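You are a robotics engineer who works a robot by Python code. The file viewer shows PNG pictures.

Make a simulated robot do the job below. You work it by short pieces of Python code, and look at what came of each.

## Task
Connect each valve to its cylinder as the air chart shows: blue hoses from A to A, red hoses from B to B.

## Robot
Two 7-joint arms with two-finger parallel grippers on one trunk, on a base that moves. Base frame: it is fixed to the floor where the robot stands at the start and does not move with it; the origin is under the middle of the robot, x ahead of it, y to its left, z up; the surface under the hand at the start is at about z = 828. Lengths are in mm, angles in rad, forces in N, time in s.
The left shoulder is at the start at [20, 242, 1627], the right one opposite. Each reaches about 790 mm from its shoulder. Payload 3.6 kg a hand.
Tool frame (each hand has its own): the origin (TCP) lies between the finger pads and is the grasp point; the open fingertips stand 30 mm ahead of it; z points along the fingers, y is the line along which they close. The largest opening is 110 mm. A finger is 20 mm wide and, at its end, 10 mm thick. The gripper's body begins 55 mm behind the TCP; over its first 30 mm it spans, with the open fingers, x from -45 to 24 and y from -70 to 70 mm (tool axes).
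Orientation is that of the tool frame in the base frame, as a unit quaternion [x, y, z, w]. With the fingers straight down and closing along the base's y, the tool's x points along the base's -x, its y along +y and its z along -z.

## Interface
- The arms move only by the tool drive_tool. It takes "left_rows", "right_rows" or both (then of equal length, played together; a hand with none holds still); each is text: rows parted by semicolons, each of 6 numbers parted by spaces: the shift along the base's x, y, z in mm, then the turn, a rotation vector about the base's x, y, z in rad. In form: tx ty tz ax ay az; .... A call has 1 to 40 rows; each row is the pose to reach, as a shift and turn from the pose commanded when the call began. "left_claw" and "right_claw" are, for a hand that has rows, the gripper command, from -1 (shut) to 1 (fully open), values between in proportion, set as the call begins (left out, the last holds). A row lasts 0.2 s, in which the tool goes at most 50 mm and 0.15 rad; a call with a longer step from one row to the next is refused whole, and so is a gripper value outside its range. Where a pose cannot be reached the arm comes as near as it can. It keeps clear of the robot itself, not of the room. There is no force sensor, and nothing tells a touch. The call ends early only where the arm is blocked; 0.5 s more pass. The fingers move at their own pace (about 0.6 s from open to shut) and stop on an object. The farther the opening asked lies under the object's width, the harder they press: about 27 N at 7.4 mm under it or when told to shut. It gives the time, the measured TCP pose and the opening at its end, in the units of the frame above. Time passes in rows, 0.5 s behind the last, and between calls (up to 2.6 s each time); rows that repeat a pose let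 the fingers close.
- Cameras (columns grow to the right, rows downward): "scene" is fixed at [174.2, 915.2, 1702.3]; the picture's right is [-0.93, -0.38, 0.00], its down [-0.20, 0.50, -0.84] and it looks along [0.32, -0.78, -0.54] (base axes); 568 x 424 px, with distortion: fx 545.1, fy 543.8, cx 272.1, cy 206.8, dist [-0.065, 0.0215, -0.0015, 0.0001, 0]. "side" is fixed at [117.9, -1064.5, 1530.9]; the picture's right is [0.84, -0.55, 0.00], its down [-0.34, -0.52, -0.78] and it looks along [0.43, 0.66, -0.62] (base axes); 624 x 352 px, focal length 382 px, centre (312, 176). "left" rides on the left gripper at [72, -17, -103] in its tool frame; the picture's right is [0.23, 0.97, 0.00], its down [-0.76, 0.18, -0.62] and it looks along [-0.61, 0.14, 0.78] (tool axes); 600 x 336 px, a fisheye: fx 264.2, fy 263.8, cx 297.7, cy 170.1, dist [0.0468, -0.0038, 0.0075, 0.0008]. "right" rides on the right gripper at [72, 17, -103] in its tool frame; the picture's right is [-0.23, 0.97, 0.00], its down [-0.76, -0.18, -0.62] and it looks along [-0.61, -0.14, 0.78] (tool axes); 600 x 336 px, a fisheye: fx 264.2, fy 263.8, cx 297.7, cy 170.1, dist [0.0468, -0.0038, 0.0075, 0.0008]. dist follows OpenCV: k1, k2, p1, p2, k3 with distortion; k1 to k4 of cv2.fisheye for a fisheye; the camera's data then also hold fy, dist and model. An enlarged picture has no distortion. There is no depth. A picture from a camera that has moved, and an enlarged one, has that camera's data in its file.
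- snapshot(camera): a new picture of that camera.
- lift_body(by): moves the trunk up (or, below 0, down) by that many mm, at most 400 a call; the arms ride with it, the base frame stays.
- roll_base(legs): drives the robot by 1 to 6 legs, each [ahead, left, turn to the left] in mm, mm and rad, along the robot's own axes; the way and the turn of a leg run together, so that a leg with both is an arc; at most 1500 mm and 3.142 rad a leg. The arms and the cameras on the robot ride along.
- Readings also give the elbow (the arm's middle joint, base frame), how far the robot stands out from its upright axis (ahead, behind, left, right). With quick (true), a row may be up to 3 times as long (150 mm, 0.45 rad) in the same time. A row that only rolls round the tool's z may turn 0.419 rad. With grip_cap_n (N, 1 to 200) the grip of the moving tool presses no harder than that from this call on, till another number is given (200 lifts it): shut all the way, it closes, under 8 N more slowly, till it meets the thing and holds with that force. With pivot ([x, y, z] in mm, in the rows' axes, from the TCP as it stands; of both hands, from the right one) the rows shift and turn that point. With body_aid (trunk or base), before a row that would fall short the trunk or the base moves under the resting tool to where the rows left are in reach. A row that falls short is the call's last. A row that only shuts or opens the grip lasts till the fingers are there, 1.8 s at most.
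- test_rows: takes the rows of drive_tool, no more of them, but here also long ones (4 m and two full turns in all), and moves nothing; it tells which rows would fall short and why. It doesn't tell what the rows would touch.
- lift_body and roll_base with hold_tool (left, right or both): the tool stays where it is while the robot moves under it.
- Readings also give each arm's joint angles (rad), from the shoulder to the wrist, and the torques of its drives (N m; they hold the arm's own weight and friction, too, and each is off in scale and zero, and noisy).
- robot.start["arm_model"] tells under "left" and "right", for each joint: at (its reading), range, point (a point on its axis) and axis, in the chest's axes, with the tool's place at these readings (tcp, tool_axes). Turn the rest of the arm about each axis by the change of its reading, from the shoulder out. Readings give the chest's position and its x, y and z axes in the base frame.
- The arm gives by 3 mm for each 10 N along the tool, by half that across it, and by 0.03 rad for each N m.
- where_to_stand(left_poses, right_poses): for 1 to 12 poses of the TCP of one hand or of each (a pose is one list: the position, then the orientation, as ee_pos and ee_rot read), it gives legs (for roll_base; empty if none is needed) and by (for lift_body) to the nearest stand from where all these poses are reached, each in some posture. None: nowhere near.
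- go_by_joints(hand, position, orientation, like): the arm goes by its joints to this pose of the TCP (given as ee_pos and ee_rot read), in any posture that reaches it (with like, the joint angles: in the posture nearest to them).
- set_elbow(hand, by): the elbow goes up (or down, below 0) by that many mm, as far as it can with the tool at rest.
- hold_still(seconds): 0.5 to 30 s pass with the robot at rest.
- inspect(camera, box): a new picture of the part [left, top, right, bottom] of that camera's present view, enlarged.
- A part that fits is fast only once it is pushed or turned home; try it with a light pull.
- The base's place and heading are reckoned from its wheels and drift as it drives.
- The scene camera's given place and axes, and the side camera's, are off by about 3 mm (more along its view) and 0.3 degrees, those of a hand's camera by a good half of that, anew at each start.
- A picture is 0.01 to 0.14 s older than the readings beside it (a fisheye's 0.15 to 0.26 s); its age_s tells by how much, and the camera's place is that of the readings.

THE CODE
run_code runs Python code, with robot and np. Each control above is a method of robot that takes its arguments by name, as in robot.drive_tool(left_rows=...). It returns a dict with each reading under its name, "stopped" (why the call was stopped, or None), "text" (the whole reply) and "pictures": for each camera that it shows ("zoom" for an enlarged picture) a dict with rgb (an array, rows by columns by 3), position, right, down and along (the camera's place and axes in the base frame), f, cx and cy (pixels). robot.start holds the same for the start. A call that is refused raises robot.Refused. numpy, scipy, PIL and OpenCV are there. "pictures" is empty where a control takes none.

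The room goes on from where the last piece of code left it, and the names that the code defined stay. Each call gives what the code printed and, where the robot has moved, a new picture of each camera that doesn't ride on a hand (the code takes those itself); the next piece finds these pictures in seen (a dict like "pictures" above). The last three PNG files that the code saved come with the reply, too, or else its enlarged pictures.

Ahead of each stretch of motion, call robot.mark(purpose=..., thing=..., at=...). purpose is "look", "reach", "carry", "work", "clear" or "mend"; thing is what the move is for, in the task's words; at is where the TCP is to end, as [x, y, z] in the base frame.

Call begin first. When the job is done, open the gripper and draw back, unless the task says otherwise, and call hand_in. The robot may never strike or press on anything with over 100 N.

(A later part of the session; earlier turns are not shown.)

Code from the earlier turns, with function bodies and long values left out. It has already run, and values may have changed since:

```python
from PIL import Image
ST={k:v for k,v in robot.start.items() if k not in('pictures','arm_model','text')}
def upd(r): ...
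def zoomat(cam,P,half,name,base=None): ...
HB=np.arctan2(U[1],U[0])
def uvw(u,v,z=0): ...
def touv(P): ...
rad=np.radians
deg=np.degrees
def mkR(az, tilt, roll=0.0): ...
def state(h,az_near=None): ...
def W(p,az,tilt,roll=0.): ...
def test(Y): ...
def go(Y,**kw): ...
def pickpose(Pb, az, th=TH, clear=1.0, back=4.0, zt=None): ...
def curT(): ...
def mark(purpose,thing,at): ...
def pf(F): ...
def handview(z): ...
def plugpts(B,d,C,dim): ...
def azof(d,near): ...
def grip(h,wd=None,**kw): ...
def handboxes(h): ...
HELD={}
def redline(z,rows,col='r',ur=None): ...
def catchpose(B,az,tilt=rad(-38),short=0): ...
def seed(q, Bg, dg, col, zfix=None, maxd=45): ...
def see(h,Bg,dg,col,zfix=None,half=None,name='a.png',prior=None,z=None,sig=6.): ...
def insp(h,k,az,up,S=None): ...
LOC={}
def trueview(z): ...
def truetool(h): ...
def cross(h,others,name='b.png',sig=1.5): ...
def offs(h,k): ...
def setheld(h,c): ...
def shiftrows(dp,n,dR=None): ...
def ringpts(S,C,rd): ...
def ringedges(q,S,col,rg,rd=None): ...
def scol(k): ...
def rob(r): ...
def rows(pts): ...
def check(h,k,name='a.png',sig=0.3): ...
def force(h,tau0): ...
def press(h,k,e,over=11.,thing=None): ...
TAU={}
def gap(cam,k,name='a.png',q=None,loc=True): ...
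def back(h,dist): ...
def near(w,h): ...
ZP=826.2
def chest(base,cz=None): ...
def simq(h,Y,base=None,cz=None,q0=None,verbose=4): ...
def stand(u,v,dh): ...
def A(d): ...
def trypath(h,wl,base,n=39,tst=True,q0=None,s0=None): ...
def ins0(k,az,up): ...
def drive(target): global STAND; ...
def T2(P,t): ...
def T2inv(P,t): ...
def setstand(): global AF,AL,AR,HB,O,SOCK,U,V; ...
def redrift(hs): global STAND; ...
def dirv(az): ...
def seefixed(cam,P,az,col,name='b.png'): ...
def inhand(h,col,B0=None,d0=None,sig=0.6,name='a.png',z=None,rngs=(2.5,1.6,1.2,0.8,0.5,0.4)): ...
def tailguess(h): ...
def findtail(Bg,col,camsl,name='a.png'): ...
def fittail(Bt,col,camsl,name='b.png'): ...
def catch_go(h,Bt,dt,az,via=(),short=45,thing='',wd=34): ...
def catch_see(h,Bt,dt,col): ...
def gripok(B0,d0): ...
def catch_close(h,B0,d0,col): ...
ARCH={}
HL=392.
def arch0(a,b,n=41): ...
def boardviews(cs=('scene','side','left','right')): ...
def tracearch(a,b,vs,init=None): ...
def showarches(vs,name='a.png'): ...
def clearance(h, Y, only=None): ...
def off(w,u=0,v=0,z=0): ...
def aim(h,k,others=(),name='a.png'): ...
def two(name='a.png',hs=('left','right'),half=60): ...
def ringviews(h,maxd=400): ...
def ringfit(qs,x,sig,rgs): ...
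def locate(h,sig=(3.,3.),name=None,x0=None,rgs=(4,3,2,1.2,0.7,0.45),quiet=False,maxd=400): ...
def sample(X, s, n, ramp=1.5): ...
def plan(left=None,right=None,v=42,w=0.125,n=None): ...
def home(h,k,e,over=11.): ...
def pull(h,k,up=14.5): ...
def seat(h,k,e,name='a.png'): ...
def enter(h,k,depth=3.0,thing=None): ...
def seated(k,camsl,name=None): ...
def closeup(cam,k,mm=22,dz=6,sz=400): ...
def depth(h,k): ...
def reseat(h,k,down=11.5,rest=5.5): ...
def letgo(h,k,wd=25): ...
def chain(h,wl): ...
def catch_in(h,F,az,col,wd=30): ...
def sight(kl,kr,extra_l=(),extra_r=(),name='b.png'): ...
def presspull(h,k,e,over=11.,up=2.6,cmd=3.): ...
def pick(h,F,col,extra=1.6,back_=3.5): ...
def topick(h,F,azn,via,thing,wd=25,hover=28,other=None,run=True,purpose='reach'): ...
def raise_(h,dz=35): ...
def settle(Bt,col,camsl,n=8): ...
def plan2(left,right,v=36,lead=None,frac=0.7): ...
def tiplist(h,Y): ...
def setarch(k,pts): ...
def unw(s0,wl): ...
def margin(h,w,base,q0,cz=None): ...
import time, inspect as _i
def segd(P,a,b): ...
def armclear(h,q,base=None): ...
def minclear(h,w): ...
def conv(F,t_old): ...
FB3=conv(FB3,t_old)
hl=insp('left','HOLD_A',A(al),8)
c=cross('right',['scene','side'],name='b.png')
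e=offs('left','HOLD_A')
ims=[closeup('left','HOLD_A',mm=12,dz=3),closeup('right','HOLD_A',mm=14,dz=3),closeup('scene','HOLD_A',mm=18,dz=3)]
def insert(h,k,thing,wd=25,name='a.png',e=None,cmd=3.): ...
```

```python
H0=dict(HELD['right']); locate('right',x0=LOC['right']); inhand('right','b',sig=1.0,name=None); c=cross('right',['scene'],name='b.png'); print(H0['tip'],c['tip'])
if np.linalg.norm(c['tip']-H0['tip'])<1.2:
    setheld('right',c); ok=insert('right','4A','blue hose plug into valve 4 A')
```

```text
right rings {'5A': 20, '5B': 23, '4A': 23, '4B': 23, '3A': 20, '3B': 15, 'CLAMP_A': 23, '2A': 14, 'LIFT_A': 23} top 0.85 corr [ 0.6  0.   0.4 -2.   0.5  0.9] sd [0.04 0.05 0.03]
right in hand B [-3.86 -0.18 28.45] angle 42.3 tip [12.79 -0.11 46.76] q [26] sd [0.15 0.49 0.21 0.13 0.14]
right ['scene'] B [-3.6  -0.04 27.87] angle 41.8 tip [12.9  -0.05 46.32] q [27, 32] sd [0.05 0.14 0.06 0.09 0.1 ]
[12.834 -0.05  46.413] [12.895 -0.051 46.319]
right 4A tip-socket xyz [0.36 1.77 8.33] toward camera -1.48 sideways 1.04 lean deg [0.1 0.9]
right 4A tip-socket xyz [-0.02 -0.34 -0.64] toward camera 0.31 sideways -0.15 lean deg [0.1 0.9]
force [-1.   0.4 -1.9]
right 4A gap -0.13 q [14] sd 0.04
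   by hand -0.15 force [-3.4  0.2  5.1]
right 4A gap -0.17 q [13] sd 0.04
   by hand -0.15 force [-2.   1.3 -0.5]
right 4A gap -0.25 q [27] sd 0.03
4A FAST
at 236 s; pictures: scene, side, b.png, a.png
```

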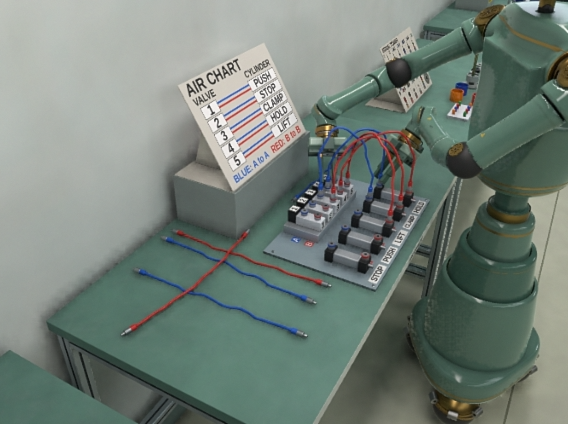

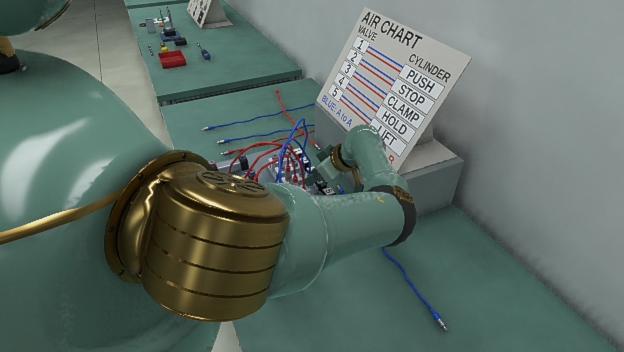

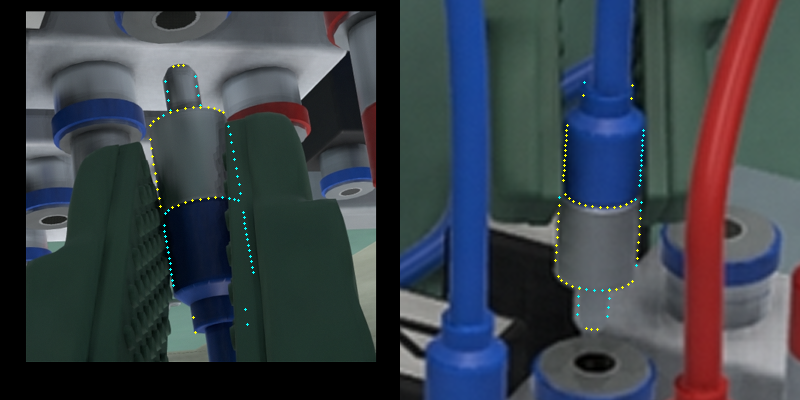

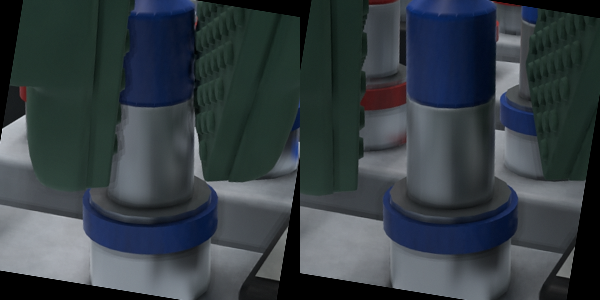

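```python
vs=boardviews(); t0=time.time()
for k in list(ARCH)+[('4A','HOLD_A')]:
    P=tracearch(*k,vs); print(k,np.array([touv(p) for p in P[::5]]).round().astype(int).tolist())
showarches(vs); print(time.time()-t0,HL)
Dn=ST['robot x, y, heading']; ql=np.array([1.34,0.723,-1.155,2.0,1.607,-1.696,0.8]); 
for a in (85,100,115,130,145):
    w=ins0('LIFT_A',A(a),0); m,q=margin('left',w,Dn,ql); print('LIFT_A',a,round(m,2),q.round(2),armclear('left',q),minclear('left',w))
for a in (280,295,310,325):
    w=ins0('5A',A(a),0); m,q=margin('right',w,Dn,np.array(ST['right_joint angles'])); print('5A',a,round(m,2),q.round(2),armclear('right',q),minclear('right',w))
```

```text
('4B', 'HOLD_B') [[168, -50, 931], [158, -53, 981], [145, -67, 1028], [117, -93, 1060], [83, -130, 1064], [43, -158, 1053], [13, -169, 1014], [0, -175, 964], [0, -176, 911]]
('3A', 'CLAMP_A') [[208, 0, 931], [205, 12, 980], [204, 15, 1031], [202, -16, 1070], [177, -56, 1082], [141, -81, 1058], [117, -90, 1014], [100, -91, 964], [92, -88, 912]]
('3B', 'CLAMP_B') [[168, 0, 931], [169, -10, 979], [154, -24, 1024], [133, -55, 1055], [100, -90, 1060], [56, -104, 1045], [24, -102, 1008], [6, -93, 961], [0, -88, 911]]
('5B', 'LIFT_B') [[168, -100, 931], [164, -100, 980], [151, -95, 1027], [119, -84, 1061], [74, -69, 1067], [37, -51, 1041], [17, -31, 1003], [7, -9, 960], [0, 0, 911]]
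('4A', 'HOLD_A') [[208, -50, 930], [201, -50, 979], [182, -56, 1023], [156, -76, 1058], [124, -109, 1072], [94, -142, 1055], [85, -158, 1010], [90, -167, 960], [92, -176, 911]]
20.42974281311035 392.0
LIFT_A 85 0.25 [ 1.13  0.2  -1.15  0.65  2.27 -1.9  -1.32] (92, array([-163.,   57., 1149.]), array([ 104.,  136., 1070.])) 39
LIFT_A 100 0.57 [ 1.1   0.39 -1.27  0.97  2.26 -1.58 -1.14] (106, array([-209.,   95., 1144.]), array([  68.,  134., 1070.])) 41
LIFT_A 115 0.81 [ 0.96  0.49 -1.11  1.21  2.03 -1.42 -0.87] (89, array([-250.,  104., 1121.]), array([  34.,  124., 1070.])) 26
LIFT_A 130 0.98 [ 0.98  0.61 -1.26  1.41  1.88 -1.1  -0.63] (71, array([-278.,  124., 1133.]), array([   4.,  105., 1070.])) 14
LIFT_A 145 0.93 [ 0.95  0.67 -1.28  1.58  1.57 -0.93 -0.23] (53, array([-298.,  130., 1131.]), array([ -20.,   78., 1070.])) -1
5A 280 0.98 [ 1.16  0.58 -1.49  1.46  1.63 -0.82 -0.15] (93, array([ 187., -510., 1165.]), array([ 232., -234., 1090.])) 13
5A 295 0.88 [ 1.14  0.51 -1.39  1.28  1.95 -1.03 -0.59] (103, array([ 182., -492., 1158.]), array([ 266., -224., 1090.])) 14
5A 310 0.64 [ 0.91  0.28 -0.77  1.04  1.83 -1.65 -0.77] (110, array([ 138., -447., 1104.]), array([ 296., -205., 1090.])) 18
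5A 325 0.32 [ 0.94 -0.04 -0.16  0.72  1.49 -2.14 -1.  ] (116, array([ 104., -370., 1114.]), array([ 320., -178., 1090.])) 24
at 236 s; pictures: a.png
```

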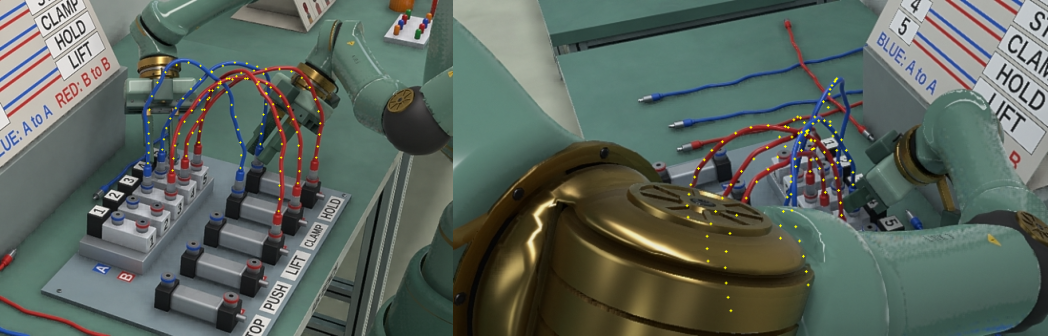

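```python
qr=np.array([1.6,1.2,-1.0,1.9,2.5,-1.8,0.2])
for (u,v,z,az,tl_) in ((230,-260,1430,270,-36),(230,-260,1430,260,-36),(260,-260,1430,270,-36),(230,-300,1430,260,-36),(260,-300,1400,265,-36),(230,-220,1440,270,-36),(230,-260,1430,280,-36),(260,-340,1350,270,-36),(240,-360,1300,272,-36)):
    w=W(uvw(u,v,z),A(az),rad(tl_)); m,q=margin('right',w,Dn,qr); tl=w[:3]-148*dirv(w[3])+[0,0,-311]; out=[]
    for al in (135,155,175):
        cp=catchpose(tl,A(al)); ml,q2=margin('left',cp,Dn,ql); out.append((al,round(float(ml),2),armclear('left',q2,Dn)[0],minclear('left',cp)))
    print((u,v,z,az),round(m,2),q.round(2),touv(tl).round(),out)
z=zoomat('side',FB3['B'],52,None); F3=seefixed('side',FB3['B'],A(267),'b')
```

```text
(230, -260, 1430, 270) 0.27 [ 1.92  0.78 -0.95  1.56  2.6  -2.16  0.75] [ 230. -112. 1119.] [(135, 0.62, 128, 71), (155, 0.65, 132, 65), (175, 0.6, 136, 61)]
(230, -260, 1430, 260) 0.35 [ 1.95  0.79 -0.99  1.63  2.51 -2.12  0.91] [ 256. -114. 1119.] [(135, 0.52, 126, 84), (155, 0.56, 128, 81), (175, 0.53, 135, 78)]
(260, -260, 1430, 270) 0.28 [ 1.9   0.75 -0.94  1.45  2.58 -2.2   0.67] [ 260. -112. 1119.] [(135, 0.51, 126, 83), (155, 0.55, 127, 81), (175, 0.52, 134, 77)]
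(230, -300, 1430, 260) 0.28 [ 2.04  0.93 -1.1   1.69  2.59 -2.06  0.84] [ 256. -154. 1119.] [(135, 0.47, 128, 72), (155, 0.5, 135, 77), (175, 0.45, 141, 81)]
(260, -300, 1400, 265) 0.31 [ 1.83  0.92 -0.93  1.64  2.55 -2.12  0.71] [ 273. -153. 1089.] [(135, 0.4, 99, 38), (155, 0.44, 105, 46), (175, 0.4, 115, 52)]
(230, -220, 1440, 270) 0.33 [ 1.87  0.61 -0.85  1.45  2.53 -2.26  0.83] [ 230.  -72. 1129.] [(135, 0.66, 145, 55), (155, 0.71, 143, 56), (175, 0.67, 144, 51)]
(230, -260, 1430, 280) 0.16 [ 1.88  0.74 -0.91  1.49  2.7  -2.23  0.62] [ 204. -114. 1119.] [(135, 0.7, 133, 58), (155, 0.71, 139, 52), (175, 0.66, 138, 47)]
(260, -340, 1350, 270) 0.3 [ 1.67  1.1  -0.89  1.78  2.56 -2.02  0.5 ] [ 260. -192. 1039.] [(135, 0.38, 64, 0), (155, 0.4, 69, 8), (175, 0.34, 81, 40)]
(240, -360, 1300, 272) 0.35 [ 1.51  1.25 -0.85  1.96  2.51 -1.84  0.36] [ 235. -212.  989.] [(135, 0.41, 22, -6), (155, 0.42, 29, -7), (175, 0.35, 50, 36)]
side [ 293.9 -481.9  826.2] az 267.2 [44]
at 236 s; pictures: b.png
```

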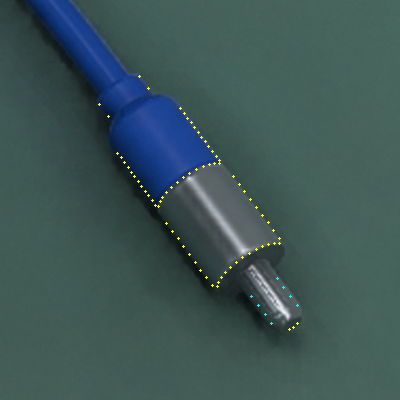

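```python
wl=chain('left',[back('left',55),W(uvw(85,-255,1040),A(215),rad(-38)),W(uvw(100,-205,1150),A(185),rad(-38)),W(uvw(120,-30,1175),A(150),rad(-38))])
via=[back('right',70),W(uvw(275,-260,1000),A(283),rad(-5)),W(uvw(292,-415,925),A(270),rad(35))]
topick('right',F3,A(267),via,'blue hose for valve 5',other=dict(left=wl),run=False)
pk=pickpose(F3['B'],azof(F3['d'],A(267)),zt=819); Y=plan(left=wl,right=chain('right',via+[pk+[0,0,28,0,0,0]])); print(clearance('left',Y['left'][2:])); o=simq('left',Y['left']); o2=simq('right',Y['right']); print([armclear('left',a[0])[0] for a in o])
```

```text
19 every row is in reach {'4B-HOLD_B': '110(row 0,fing) end 256', '3A-CLAMP_A': '120(row 0,motor) end 250', '3B-CLAMP_B': '143(row 0,fing) end 272', '5B-LIFT_B': '70(row 0,fing) end 210', '4A-HOLD_A': '92(row 0,fing) end 209'}
{'4B-HOLD_B': '38(row 0,body) end 89', '3A-CLAMP_A': '69(row 13,fing) end 78', '3B-CLAMP_B': '79(row 12,fing) end 83', '5B-LIFT_B': '76(row 12,fing) end 79', '4A-HOLD_A': '31(row 0,fing) end 83'}
  0 [ 0.84 -0.1  -1.57  1.54  1.01 -2.39  2.76] err 0.0 elbow uvz [-160.  -58. 1071.]
  4 [ 0.79 -0.22 -1.39  1.74  1.24 -2.8   2.74] err 0.0 elbow uvz [-151.  -95. 1072.]
  9 [ 1.03 -0.1  -1.16  2.    1.46 -2.61  2.14] err 0.0 elbow uvz [-125.  -30. 1125.]
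  13 [ 0.99  0.09 -0.82  2.03  1.51 -2.27  1.3 ] err 0.0 elbow uvz [-159.   25. 1119.]
  18 [ 0.99  0.23 -0.52  1.79  1.78 -2.17  0.59] err 0.0 elbow uvz [-189.   65. 1127.]
  max err 0.1 min elbow bend 1.54 max |j5,j6,j7| [1.78 2.83 2.89]
  0 [ 1.07  0.32 -1.17  0.98  2.01 -1.2  -0.81] err 0.0 elbow uvz [ 158. -440. 1136.]
  4 [ 1.19  0.67 -1.27  1.42  1.95 -1.34 -0.4 ] err 0.0 elbow uvz [ 195. -536. 1184.]
  9 [ 1.4   0.77 -1.55  1.59  1.92 -1.75  0.21] err 0.0 elbow uvz [ 208. -558. 1233.]
  13 [ 1.4   0.76 -1.78  1.48  1.99 -2.02  0.46] err 0.0 elbow uvz [ 207. -555. 1227.]
  18 [ 1.25  0.59 -1.95  1.11  2.02 -2.16  0.49] err 0.0 elbow uvz [ 193. -514. 1178.]
  max err 0.0 min elbow bend 0.98 max |j5,j6,j7| [2.07 2.16 0.81]
[37, 58, 75, 83, 86, 90, 97, 107, 120, 126, 131, 136, 143, 151, 160, 170, 180, 185, 186]
at 236 s; pictures: scene, side
```

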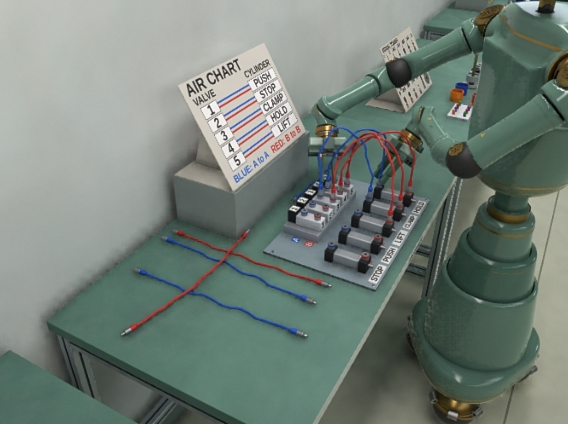

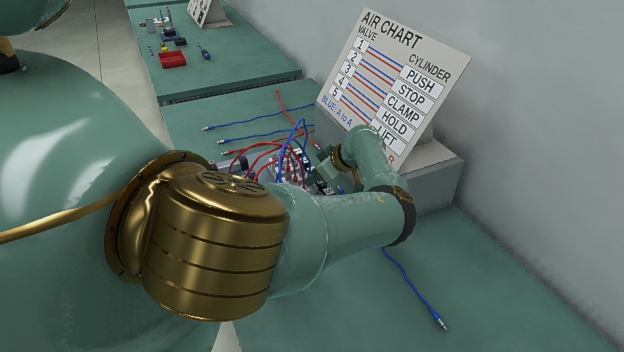

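```python
wl=chain('left',[back('left',50),W(uvw(88,-252,1040),A(212),rad(-28)),W(uvw(100,-205,1150),A(182),rad(-30)),W(uvw(120,-30,1175),A(150),rad(-38))])
Y=plan(left=wl); o=simq('left',Y['left'],verbose=1); print(clearance('left',Y['left'][1:]))
ok=topick('right',F3,A(267),via,'blue hose for valve 5',other=dict(left=wl))
if ok:
    F=see('right',F3['B'],F3['d'],'b',zfix=ZP,sig=3.); print(touv(F['B']),deg(azof(F['d'],A(267))-HB))
```

```text
0 [ 0.84 -0.1  -1.56  1.55  1.01 -2.4   2.76] err 0.0 elbow uvz [-160.  -59. 1071.]
  16 [ 0.86 -0.14 -0.16  1.79  1.87 -2.83  0.79] err 0.0 elbow uvz [-146.  -34. 1095.]
  max err 0.1 min elbow bend 1.55 max |j5,j6,j7| [1.87 2.83 2.87]
{'4B-HOLD_B': '24(row 0,body) end 89', '3A-CLAMP_A': '69(row 12,fing) end 78', '3B-CLAMP_B': '79(row 11,fing) end 83', '5B-LIFT_B': '75(row 13,fing) end 79', '4A-HOLD_A': '18(row 0,fing) end 83'}
19 every row is in reach {'4B-HOLD_B': '110(row 0,fing) end 256', '3A-CLAMP_A': '120(row 0,motor) end 250', '3B-CLAMP_B': '143(row 0,fing) end 272', '5B-LIFT_B': '70(row 0,fing) end 210', '4A-HOLD_A': '92(row 0,fing) end 209'}
B [ 561.69 -848.13  824.71] d [-0.163 -0.987  0.006] sd [0.02 0.19 0.44 0.1  0.19] q [70] {}
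[ 293.103 -485.061  824.714] 267.1977446975417
at 240 s; pictures: scene, side, a.png
```

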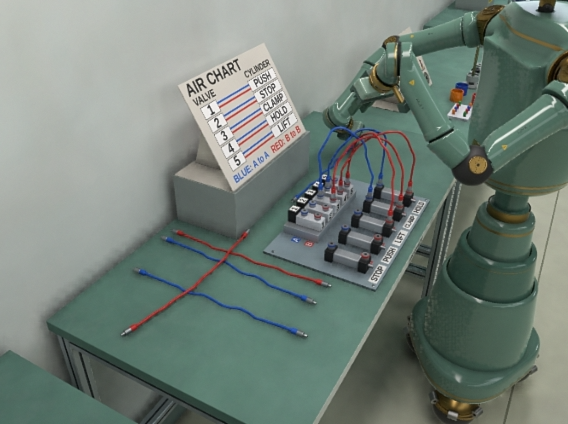

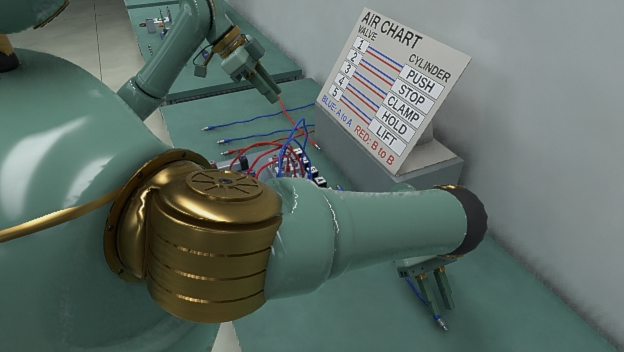

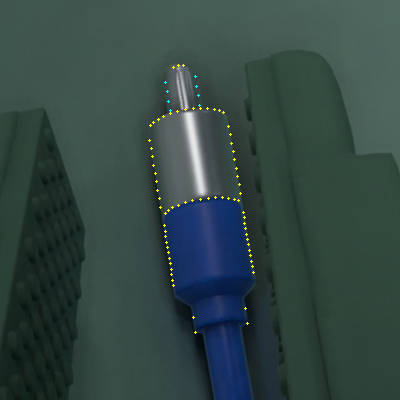

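```python
F2=pick('right',F,'b',extra=1.0,back_=3.0)
hold=W(uvw(245,-255,1430),A(265),rad(-36))
if 11.3<ST['right_grip_width']<13:
    mark('carry','blue hose for valve 5',hold); ok=raise_('right'); print(ok)
    wr=chain('right',[W(uvw(290,-420,1010),A(267),rad(27)),W(uvw(280,-330,1200),A(266),rad(-10)),W(uvw(262,-280,1340),A(265),rad(-30)),hold])
    Y=plan(right=wr,v=40); print(len(Y['right']),test(Y)); o=simq('right',Y['right']); print(ST['left_joint angles'])
```

```text
touch force [ -0.8   0.8 -13.3] corner z 820.4 asked 817.2
expected [-3.15 -1.05 30.48] width 11.9
right in hand B [-4.55 -0.24 28.71] angle 40.2 tip [11.42 -0.27 47.61] q [32] sd [0.05 0.25 0.53 0.08 0.15]
front corner over shoulder 4.6, axis inside the pad 5.0
width 11.9
right in hand B [-4.81 -0.26 29.26] angle 40.4 tip [11.24 -0.23 48.11] q [26] sd [0.05 0.25 0.53 0.1  0.16]
front corner over shoulder 4.8, axis inside the pad 4.4
True
18 every row is in reach
  0 [ 1.29  0.64 -1.94  1.2   2.04 -2.17  0.53] err 0.0 elbow uvz [ 197. -525. 1192.]
  4 [ 1.59  0.93 -1.78  1.68  2.19 -2.14  0.58] err 0.0 elbow uvz [ 204. -604. 1277.]
  8 [ 1.77  1.02 -1.54  1.79  2.33 -1.99  0.52] err 0.0 elbow uvz [ 195. -633. 1318.]
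  12 [ 1.92  0.99 -1.34  1.74  2.44 -1.85  0.53] err 0.0 elbow uvz [ 192. -627. 1353.]
  17 [ 2.12  0.83 -1.28  1.54  2.56 -1.91  0.61] err 0.0 elbow uvz [ 186. -590. 1406.]
  max err 0.0 min elbow bend 1.20 max |j5,j6,j7| [2.56 2.17 0.61]
[0.977, 0.222, -0.506, 1.791, 1.763, -2.18, 0.586]
at 243 s; pictures: scene, side, a.png
```

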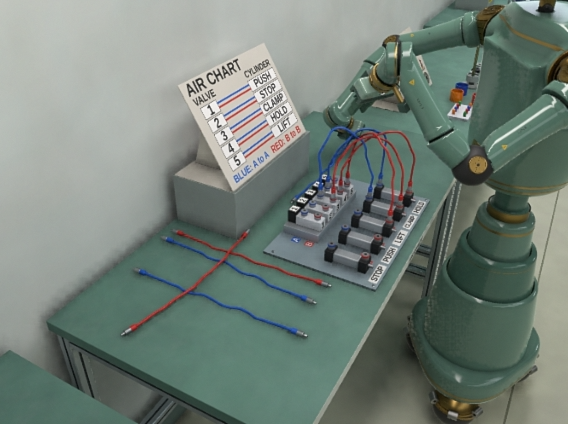

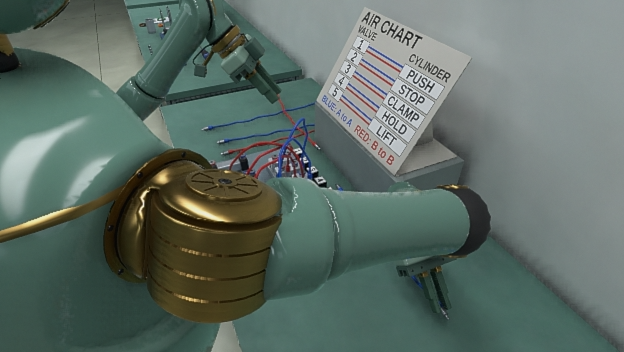

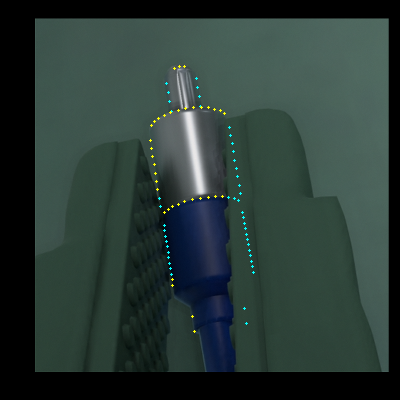

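```python
go(Y); print(ST['right_grip_width']); inhand('right','b',sig=1.5,name=None); gripok(HELD['right']['B'],HELD['right']['d'])
Bt=findtail(tailguess('right')-20*dirv(state('right')[3]),'b',['scene','left','side'])
```

```text
11.9
right in hand B [-4.56 -0.23 28.75] angle 41.4 tip [11.8  -0.22 47.33] q [26] sd [0.18 0.52 0.3  0.06 0.18]
front corner over shoulder 4.4, axis inside the pad 4.9
tail [ 264.4  -95.2 1119.9] guess [ 257. -110. 1119.] res [ 7.8 11.5 10.6]
at 250 s; pictures: scene, side, a.png
```

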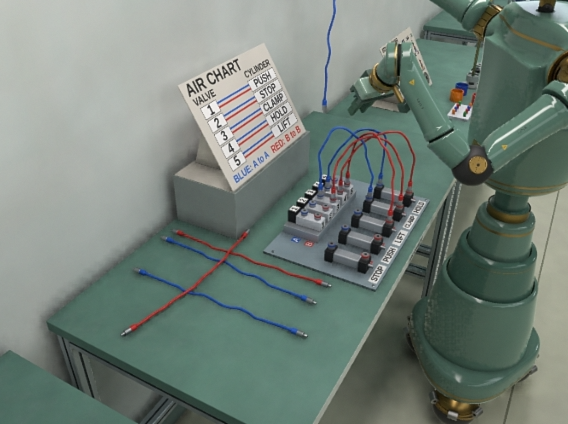

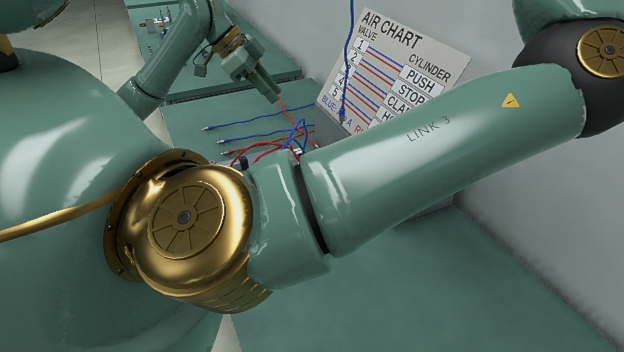

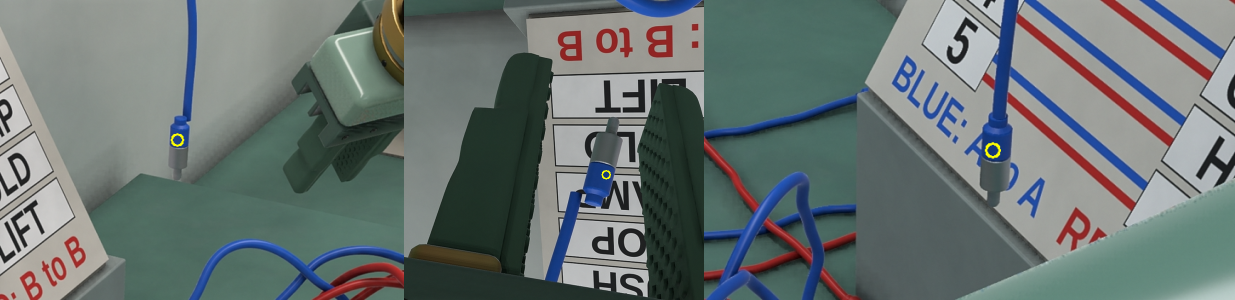

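```python
Bt=settle(Bt,'b',['scene','left','side']); Bt,dt=fittail(Bt,'b',['scene','left','side'])
for al in (135,145):
    az=A(al); cp=near(catchpose(Bt,az),'left')
    Y=plan(left=[near(catchpose(Bt+[0,0,5],az,short=40),'left'),cp],v=38); o=simq('left',Y['left'],verbose=0)
    print(al,test(Y),clearance('left',Y['left']),o[-1][0].round(2),armclear('left',o[-1][0]))
```

```text
tail [ 259.  -107.7 1118.2] guess [ 264.  -95. 1120.] res [1.7 2.8 2.4]
tail [ 259.  -107.6 1118.1] guess [ 259. -108. 1118.] res [1.7 2.8 2.4]
tail [ 259.4 -109.2 1115.5] [ 0.002  0.009 -1.   ] [1.4 1.8 1.3] [39, 59, 51]
135 every row is in reach {'4B-HOLD_B': '78(row 1,fing) end 107', '3A-CLAMP_A': '35(row 2,fing) end 82', '3B-CLAMP_B': '71(row 1,fing) end 93', '5B-LIFT_B': '74(row 1,fing) end 96', '4A-HOLD_A': '59(row 2,fing) end 97'} [ 1.15 -0.19 -0.48  1.04  1.45 -1.9  -0.07] (114, array([-100.,  -30., 1172.]), array([ 167.,  -16., 1285.]))
145 every row is in reach {'4B-HOLD_B': '75(row 1,fing) end 94', '3A-CLAMP_A': '35(row 2,fing) end 81', '3B-CLAMP_B': '70(row 1,fing) end 87', '5B-LIFT_B': '71(row 1,fing) end 83', '4A-HOLD_A': '58(row 2,fing) end 89'} [ 1.09 -0.17 -0.53  1.18  1.35 -1.86  0.13] (108, array([-107.,  -30., 1156.]), array([ 152.,  -34., 1285.]))
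at 250 s; pictures: scene, side, a.png, b.png
```

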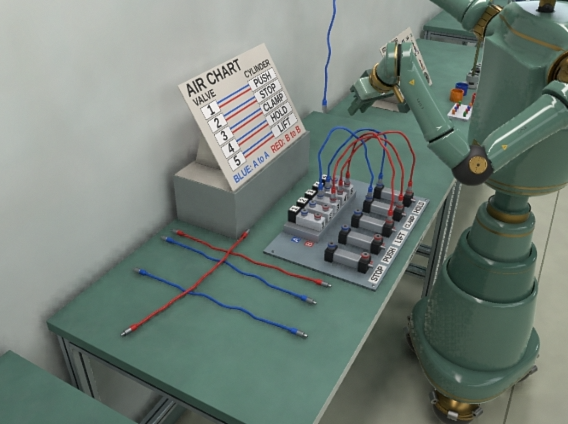

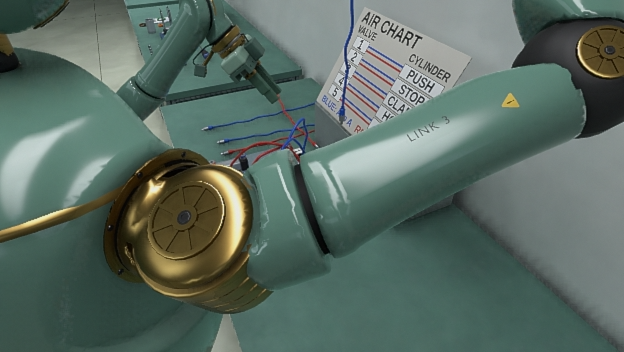

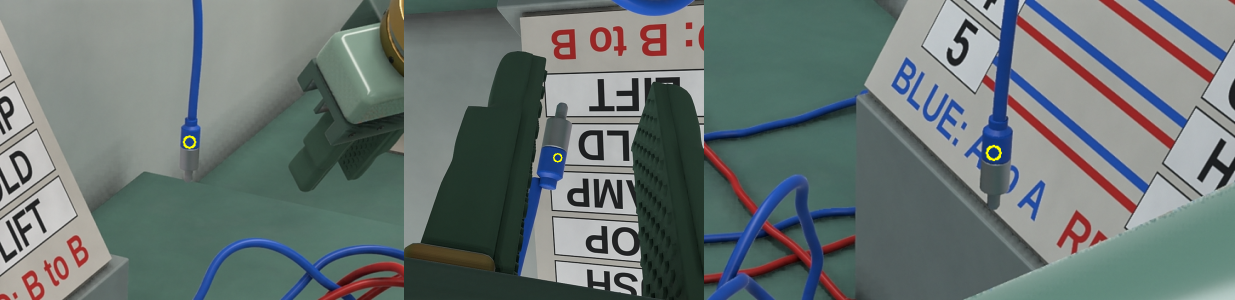

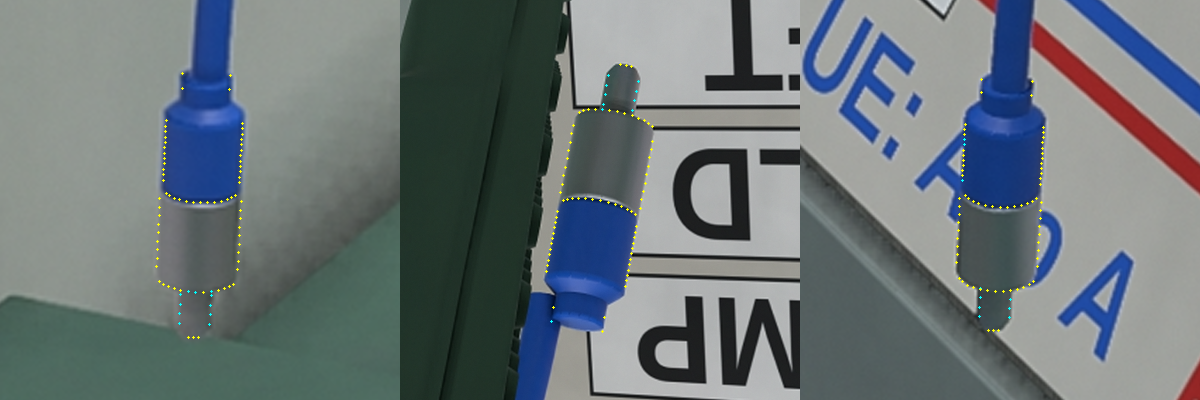

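```python
upd(robot.hold_still(seconds=1.5))
Bt=findtail(Bt,'b',['scene','left','side']); Bt,dt=fittail(Bt,'b',['scene','left','side'])
```

```text
tail [ 258.8 -106.8 1117.5] guess [ 259. -109. 1116.] res [0.6 0.6 0.4]
tail [ 258.9 -106.7 1115.5] [ 0.005  0.021 -1.   ] [0.5 0.6 0.4] [40, 66, 56]
at 252 s; pictures: scene, side, a.png, b.png
```

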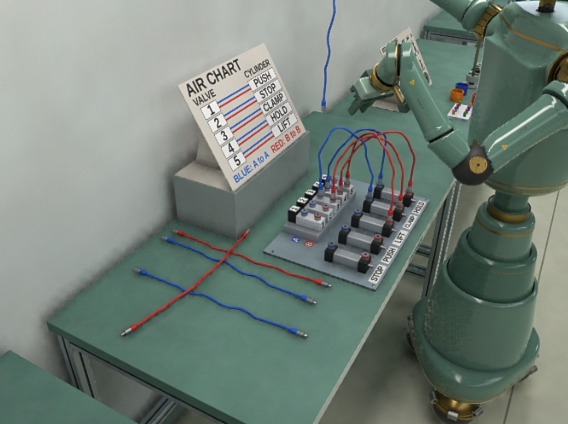

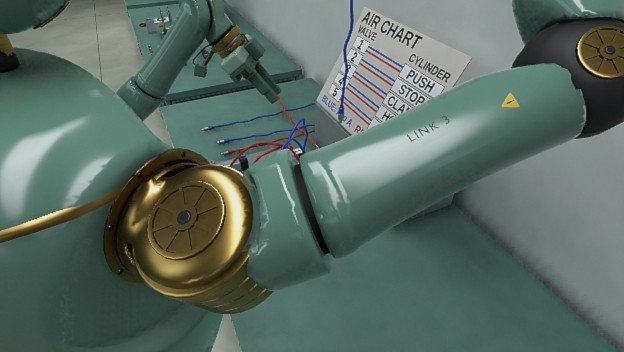

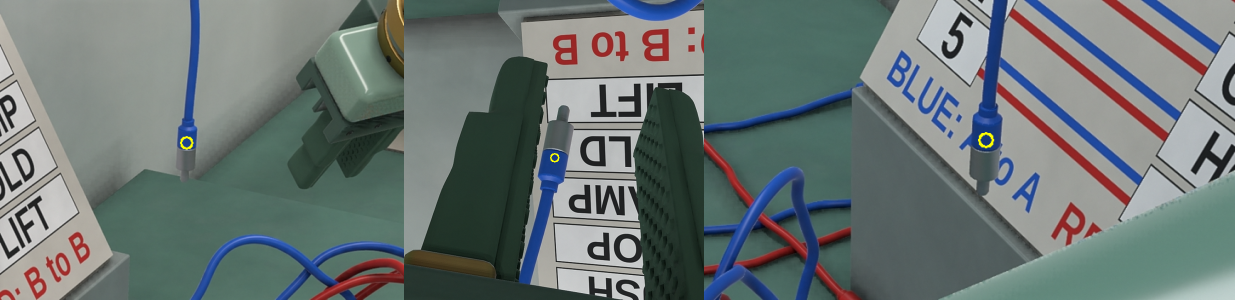

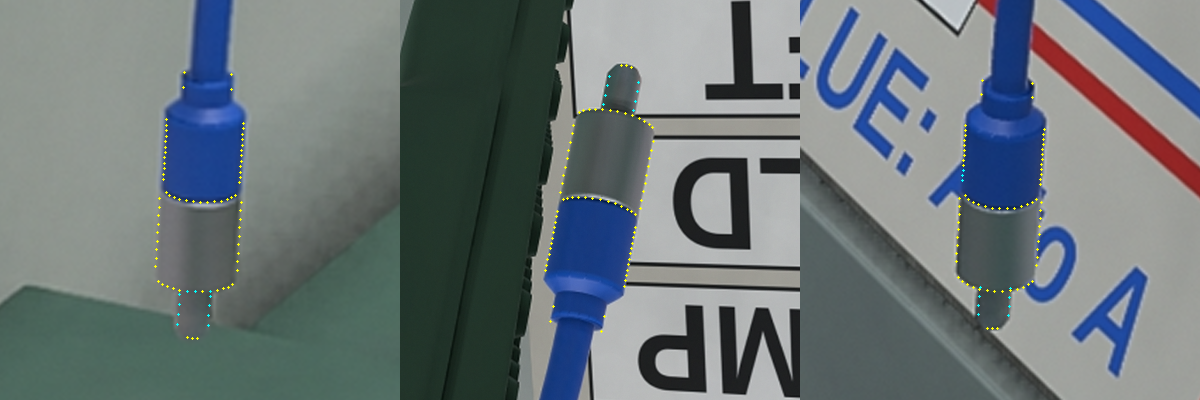

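```python
if catch_go('left',Bt-1.0*dirv(A(137)),dt,A(137),short=45,thing='free plug of the blue hose for valve 5'):
    F,B0,d0=catch_see('left',Bt,dt,'b')
    if F['qual'][0]>40 and gripok(B0,d0):
        catch_close('left',B0,d0,'b'); gripok(HELD['left']['B'],HELD['left']['d'])
```

```text
B [ 571.98 -470.86 1115.33] d [ 0.     0.038 -0.999] sd [0.23 0.22 0.17 0.15 0.08] q [63] {}
before closing [-0.5   0.12 25.69] [0.626 0.025 0.779] 38.8
front corner over shoulder 5.1, axis inside the pad 10.1
width 11.8
left in hand B [ 0.88  0.13 25.79] angle 38.7 tip [16.36  0.31 45.11] q [27] sd [0.4  0.39 0.3  0.15 0.1 ]
front corner over shoulder 6.0, axis inside the pad 11.1
at 254 s; pictures: scene, side, b.png, a.png
```

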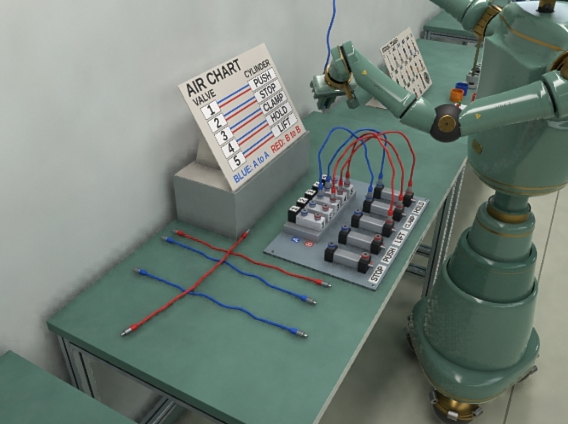

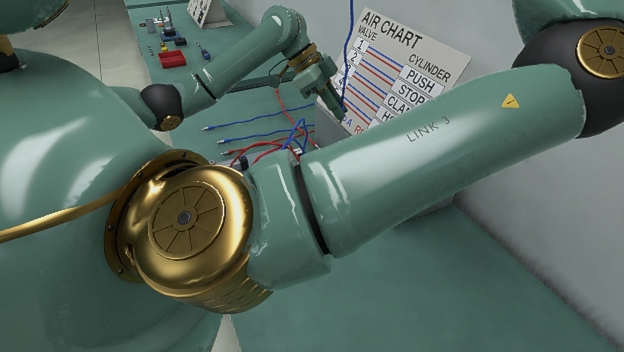

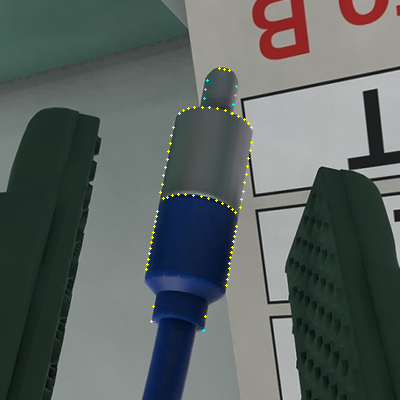

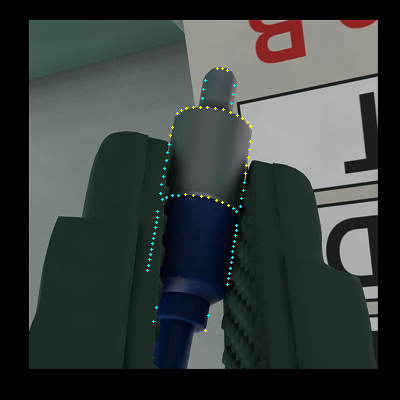

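```python
hl=insp('left','LIFT_A',A(107),8); hr=insp('right','5A',A(297),8)
wl=chain('left',[W(uvw(185,-30,1168),A(128),hl[4]),W(uvw(105,35,1115),A(114),hl[4]),off(hl,0,12,55),hl])
wr=chain('right',[W(uvw(245,-215,1270),A(276),hr[4]),off(hr,22,-55,130),off(hr,6,-14,35),hr])
Y=plan2(wl,wr,v=36); print(len(Y['left']),test(Y)); print(clearance('left',Y['left'])); print(clearance('right',Y['right']))
o=simq('left',Y['left'],verbose=2); o2=simq('right',Y['right'],verbose=2); print([armclear('left',a[0])[0] for a in o])
def tipclear(h,Y):
    P=np.vstack([T2(P,curT()) for P in ARCH.values()]); out=[]
    for y in Y:
        R=mkR(*y[3:]); t=y[:3]+R@HELD[h]['tip']; b=y[:3]+R@(HELD[h]['B']-20*HELD[h]['d']); out.append(int(segd(P,t,b).min()-9))
    return out
print(tipclear('left',Y['left']),tipclear('right',Y['right']))
print([(int(np.linalg.norm((a-b)[:2])),int(b[2]-a[2])) for a,b in zip(Y['left'],Y['right'])])
```

```text
17 every row is in reach
{'4B-HOLD_B': '65(row 16,fing) end 65', '3A-CLAMP_A': '52(row 3,fing) end 70', '3B-CLAMP_B': '46(row 10,fing) end 47', '5B-LIFT_B': '34(row 16,body) end 34', '4A-HOLD_A': '80(row 3,fing) end 98'}
{'4B-HOLD_B': '54(row 16,fing) end 54', '3A-CLAMP_A': '84(row 16,fing) end 84', '3B-CLAMP_B': '99(row 16,fing) end 99', '5B-LIFT_B': '14(row 16,fing) end 14', '4A-HOLD_A': '36(row 16,fing) end 36'}
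  0 [ 1.15 -0.16 -0.51  1.08  1.48 -1.93 -0.01] err 0.1 elbow uvz [-103.  -22. 1171.]
  8 [ 0.98  0.24 -0.39  1.33  2.17 -2.42 -0.17] err 0.0 elbow uvz [-193.   69. 1127.]
  16 [ 0.71  0.06 -0.2   1.11  1.66 -2.24 -0.78] err 0.0 elbow uvz [-206.   -1. 1059.]
  max err 0.1 min elbow bend 1.08 max |j5,j6,j7| [2.17 2.43 0.78]
  0 [ 2.07  0.84 -1.26  1.57  2.53 -1.88  0.59] err 0.0 elbow uvz [ 190. -591. 1396.]
  8 [ 1.36  0.84 -1.17  1.68  2.19 -1.38 -0.22] err 0.0 elbow uvz [ 206. -582. 1241.]
  16 [ 1.04  0.51 -1.22  1.26  1.95 -1.13 -0.66] err 0.0 elbow uvz [ 172. -498. 1139.]
  max err 0.0 min elbow bend 1.26 max |j5,j6,j7| [2.53 1.88 0.66]
[119, 129, 141, 153, 165, 175, 184, 190, 185, 172, 157, 142, 127, 111, 97, 90, 88]
[81, 63, 46, 34, 32, 41, 59, 63, 61, 58, 60, 62, 67, 68, 67, 67, 67] [338, 309, 277, 245, 215, 186, 160, 138, 120, 108, 90, 73, 56, 42, 34, 31, 31]
[(159, 277), (169, 234), (182, 191), (197, 153), (214, 121), (231, 95), (248, 73), (263, 56), (267, 46), (262, 39), (256, 34), (245, 29), (230, 26), (213, 23), (197, 20), (189, 18), (187, 17)]
at 254 s; pictures: scene, side
```

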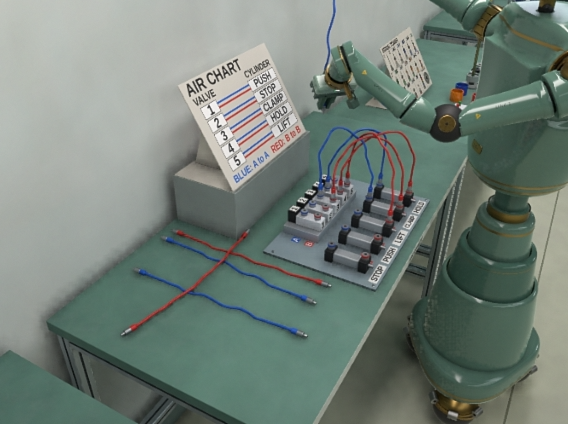

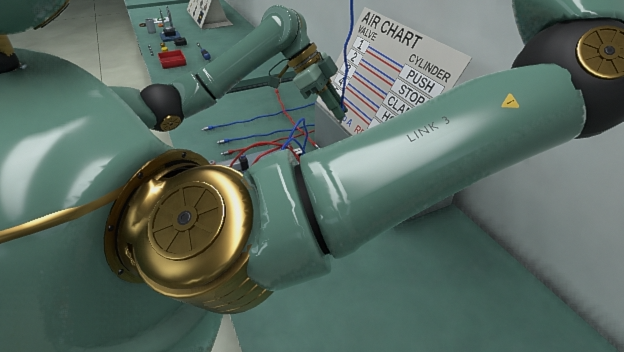

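```python
mark('carry','blue hose from valve 5 A to LIFT A',hr); go(Y)
for h in('left','right'): locate(h,sig=(5,6),rgs=(6,4,3,2,1.2,0.7,0.45))
sight('LIFT_A','5A',extra_l=('scene',),extra_r=('side',)); two(); print(ST['left_joint angles'],ST['right_joint angles'])
```

```text
left rings {'1B': 23, 'LIFT_B': 22, 'LIFT_A': 23, '2B': 23, '1A': 23, '3B': 23, '2A': 23, '3A': 23, '4B': 12} top 0.94 corr [ 0.5  1.3 -2.4 -1.9  2.2  0.8] sd [0.07 0.04 0.02]
right rings {'5A': 23, '5B': 23, 'HOLD_A': 23, '4A': 17, 'CLAMP_A': 23, 'HOLD_B': 14, 'LIFT_A': 9, 'CLAMP_B': 23, 'LIFT_B': 13} top 0.72 corr [-0.3 -0.7  1.6 -3.4  0.7  0.4] sd [0.04 0.04 0.04]
left in hand B [ 0.92  0.09 25.72] angle 38.9 tip [16.45  0.26 44.99] q [27] sd [0.16 0.49 0.26 0.11 0.14]
left ['right', 'scene'] B [ 1.1   0.17 25.31] angle 38.4 tip [16.46  0.28 44.72] q [24, 25, 14] sd [0.04 0.08 0.03 0.08 0.08]
left LIFT_A tip-socket xyz [0.6  3.52 9.07] toward camera 3.35 sideways -1.23 lean deg [ 0.4 -0.2]
right in hand B [-4.64 -0.21 28.86] angle 41.7 tip [11.81 -0.13 47.35] q [27] sd [0.12 0.49 0.22 0.11 0.14]
right ['left', 'side'] B [-4.43 -0.13 28.41] angle 41.3 tip [11.92 -0.08 47.  ] q [27, 0, 4] sd [0.05 0.17 0.08 0.08 0.1 ]
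  keeping own view
right 5A tip-socket xyz [0.74 0.3  8.41] toward camera -0.03 sideways 0.80 lean deg [-0.3 -0.3]
[0.707, 0.077, -0.225, 1.126, 1.672, -2.224, -0.775] [1.061, 0.517, -1.255, 1.267, 1.977, -1.105, -0.668]
at 258 s; pictures: scene, side, b.png, a.png
```

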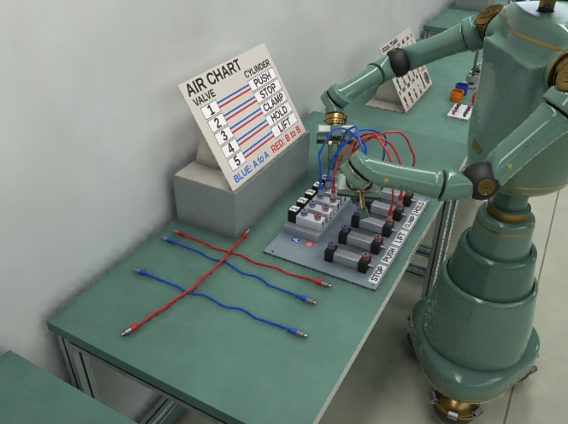

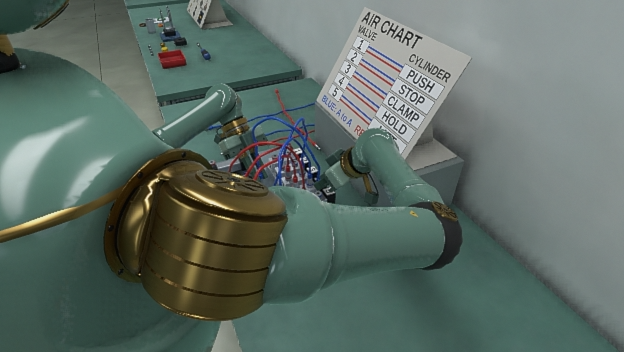

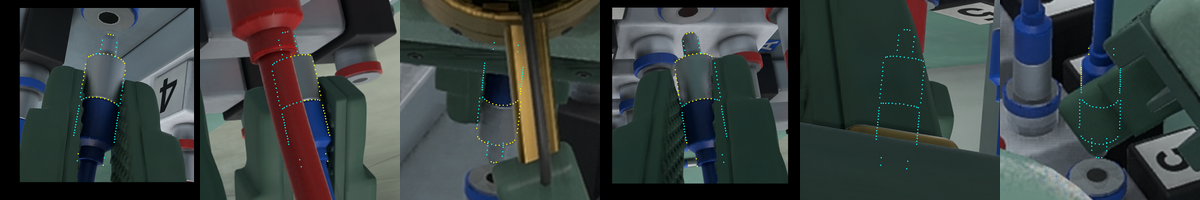

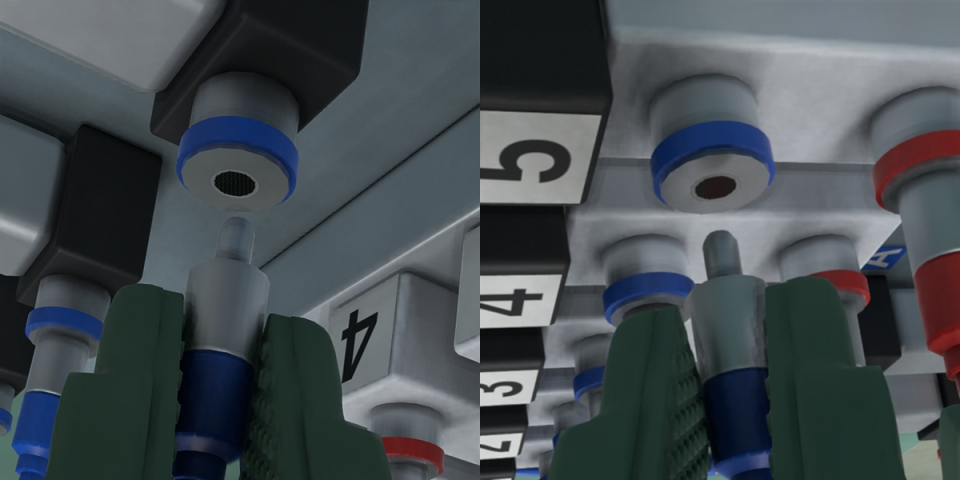

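```python
ok=insert('left','LIFT_A','blue hose plug into LIFT A')
```

```text
left LIFT_A tip-socket xyz [0.6  3.52 9.07] toward camera 3.35 sideways -1.23 lean deg [ 0.4 -0.2]
left LIFT_A tip-socket xyz [-0.13  0.21 -1.42] toward camera 0.23 sideways 0.09 lean deg [ 0.4 -0.2]
force [-0.7 -2.8 -1.7]
left LIFT_A gap -0.15 q [8] sd 0.04
   by hand -0.28 force [-2.8 -1.6  5.1]
left LIFT_A gap -0.22 q [8] sd 0.04
   by hand -0.26 force [-0.9 -1.7 -2. ]
left LIFT_A gap -0.25 q [20] sd 0.04
LIFT_A FAST
at 262 s; pictures: scene, side, a.png
```

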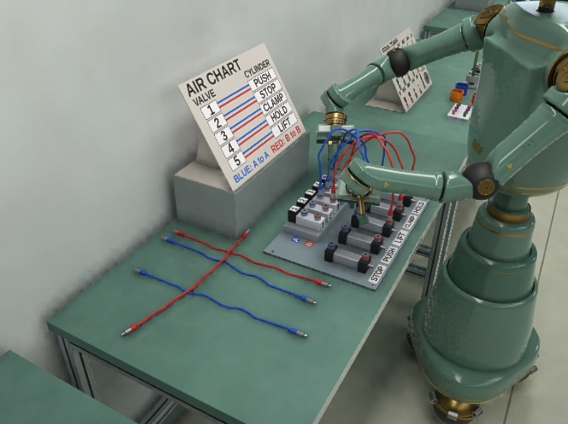

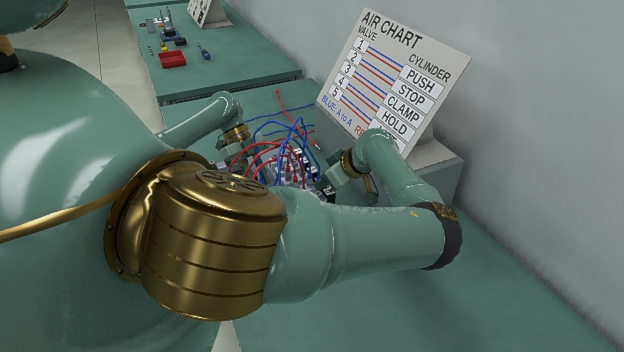

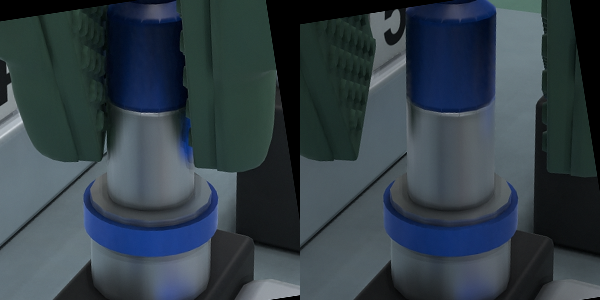

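```python
H0=dict(HELD['right']); locate('right',x0=LOC['right']); inhand('right','b',sig=1.0,name=None); c=cross('right',['scene','left'],name='b.png'); print(H0['tip'],c['tip'])
if max(c['F']['qual'][1:])>=12 and np.linalg.norm(c['tip']-H0['tip'])<1.2: setheld('right',c)
else: HELD['right']['tip']=HELD['right']['tip']+[0.1,0,-0.4]; HELD['right']['B']=HELD['right']['B']+[0.1,0,-0.4]
if np.linalg.norm(HELD['right']['tip']-H0['tip'])<1.3: ok=insert('right','5A','blue hose plug into valve 5 A')
```

```text
right rings {'5A': 23, '5B': 23, 'HOLD_A': 23, '4A': 19, '4B': 13, 'CLAMP_A': 23, 'HOLD_B': 14, 'LIFT_A': 9, 'CLAMP_B': 23} top 0.72 corr [-1.  -0.3 -0.3 -0.1  0.  -0.2] sd [0.05 0.04 0.04]
right in hand B [-4.67 -0.22 28.93] angle 41.7 tip [11.81 -0.14 47.4 ] q [29] sd [0.12 0.49 0.22 0.11 0.14]
right ['scene', 'left'] B [-4.18 -0.06 27.86] angle 40.9 tip [12.04 -0.07 46.56] q [21, 19, 0] sd [0.08 0.2  0.09 0.09 0.11]
[11.813 -0.132 47.354] [12.041 -0.071 46.557]
right 5A tip-socket xyz [ 1.11 -0.45  8.9 ] toward camera 0.81 sideways 0.89 lean deg [-0.4  0.5]
right 5A tip-socket xyz [-0.03 -0.23 -1.45] toward camera 0.21 sideways -0.11 lean deg [-0.4  0.5]
force [ 0.1  2.  -2.1]
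right 5A gap 0.21 q [9] sd 0.04
   by hand -0.01 force [-0.3  1.1  6.5]
right 5A gap 0.22 q [9] sd 0.04
   by hand 0.01 force [0.2 1.6 3.8]
right 5A gap -0.39 q [27] sd 0.04
5A FAST
at 267 s; pictures: scene, side, b.png, a.png
```

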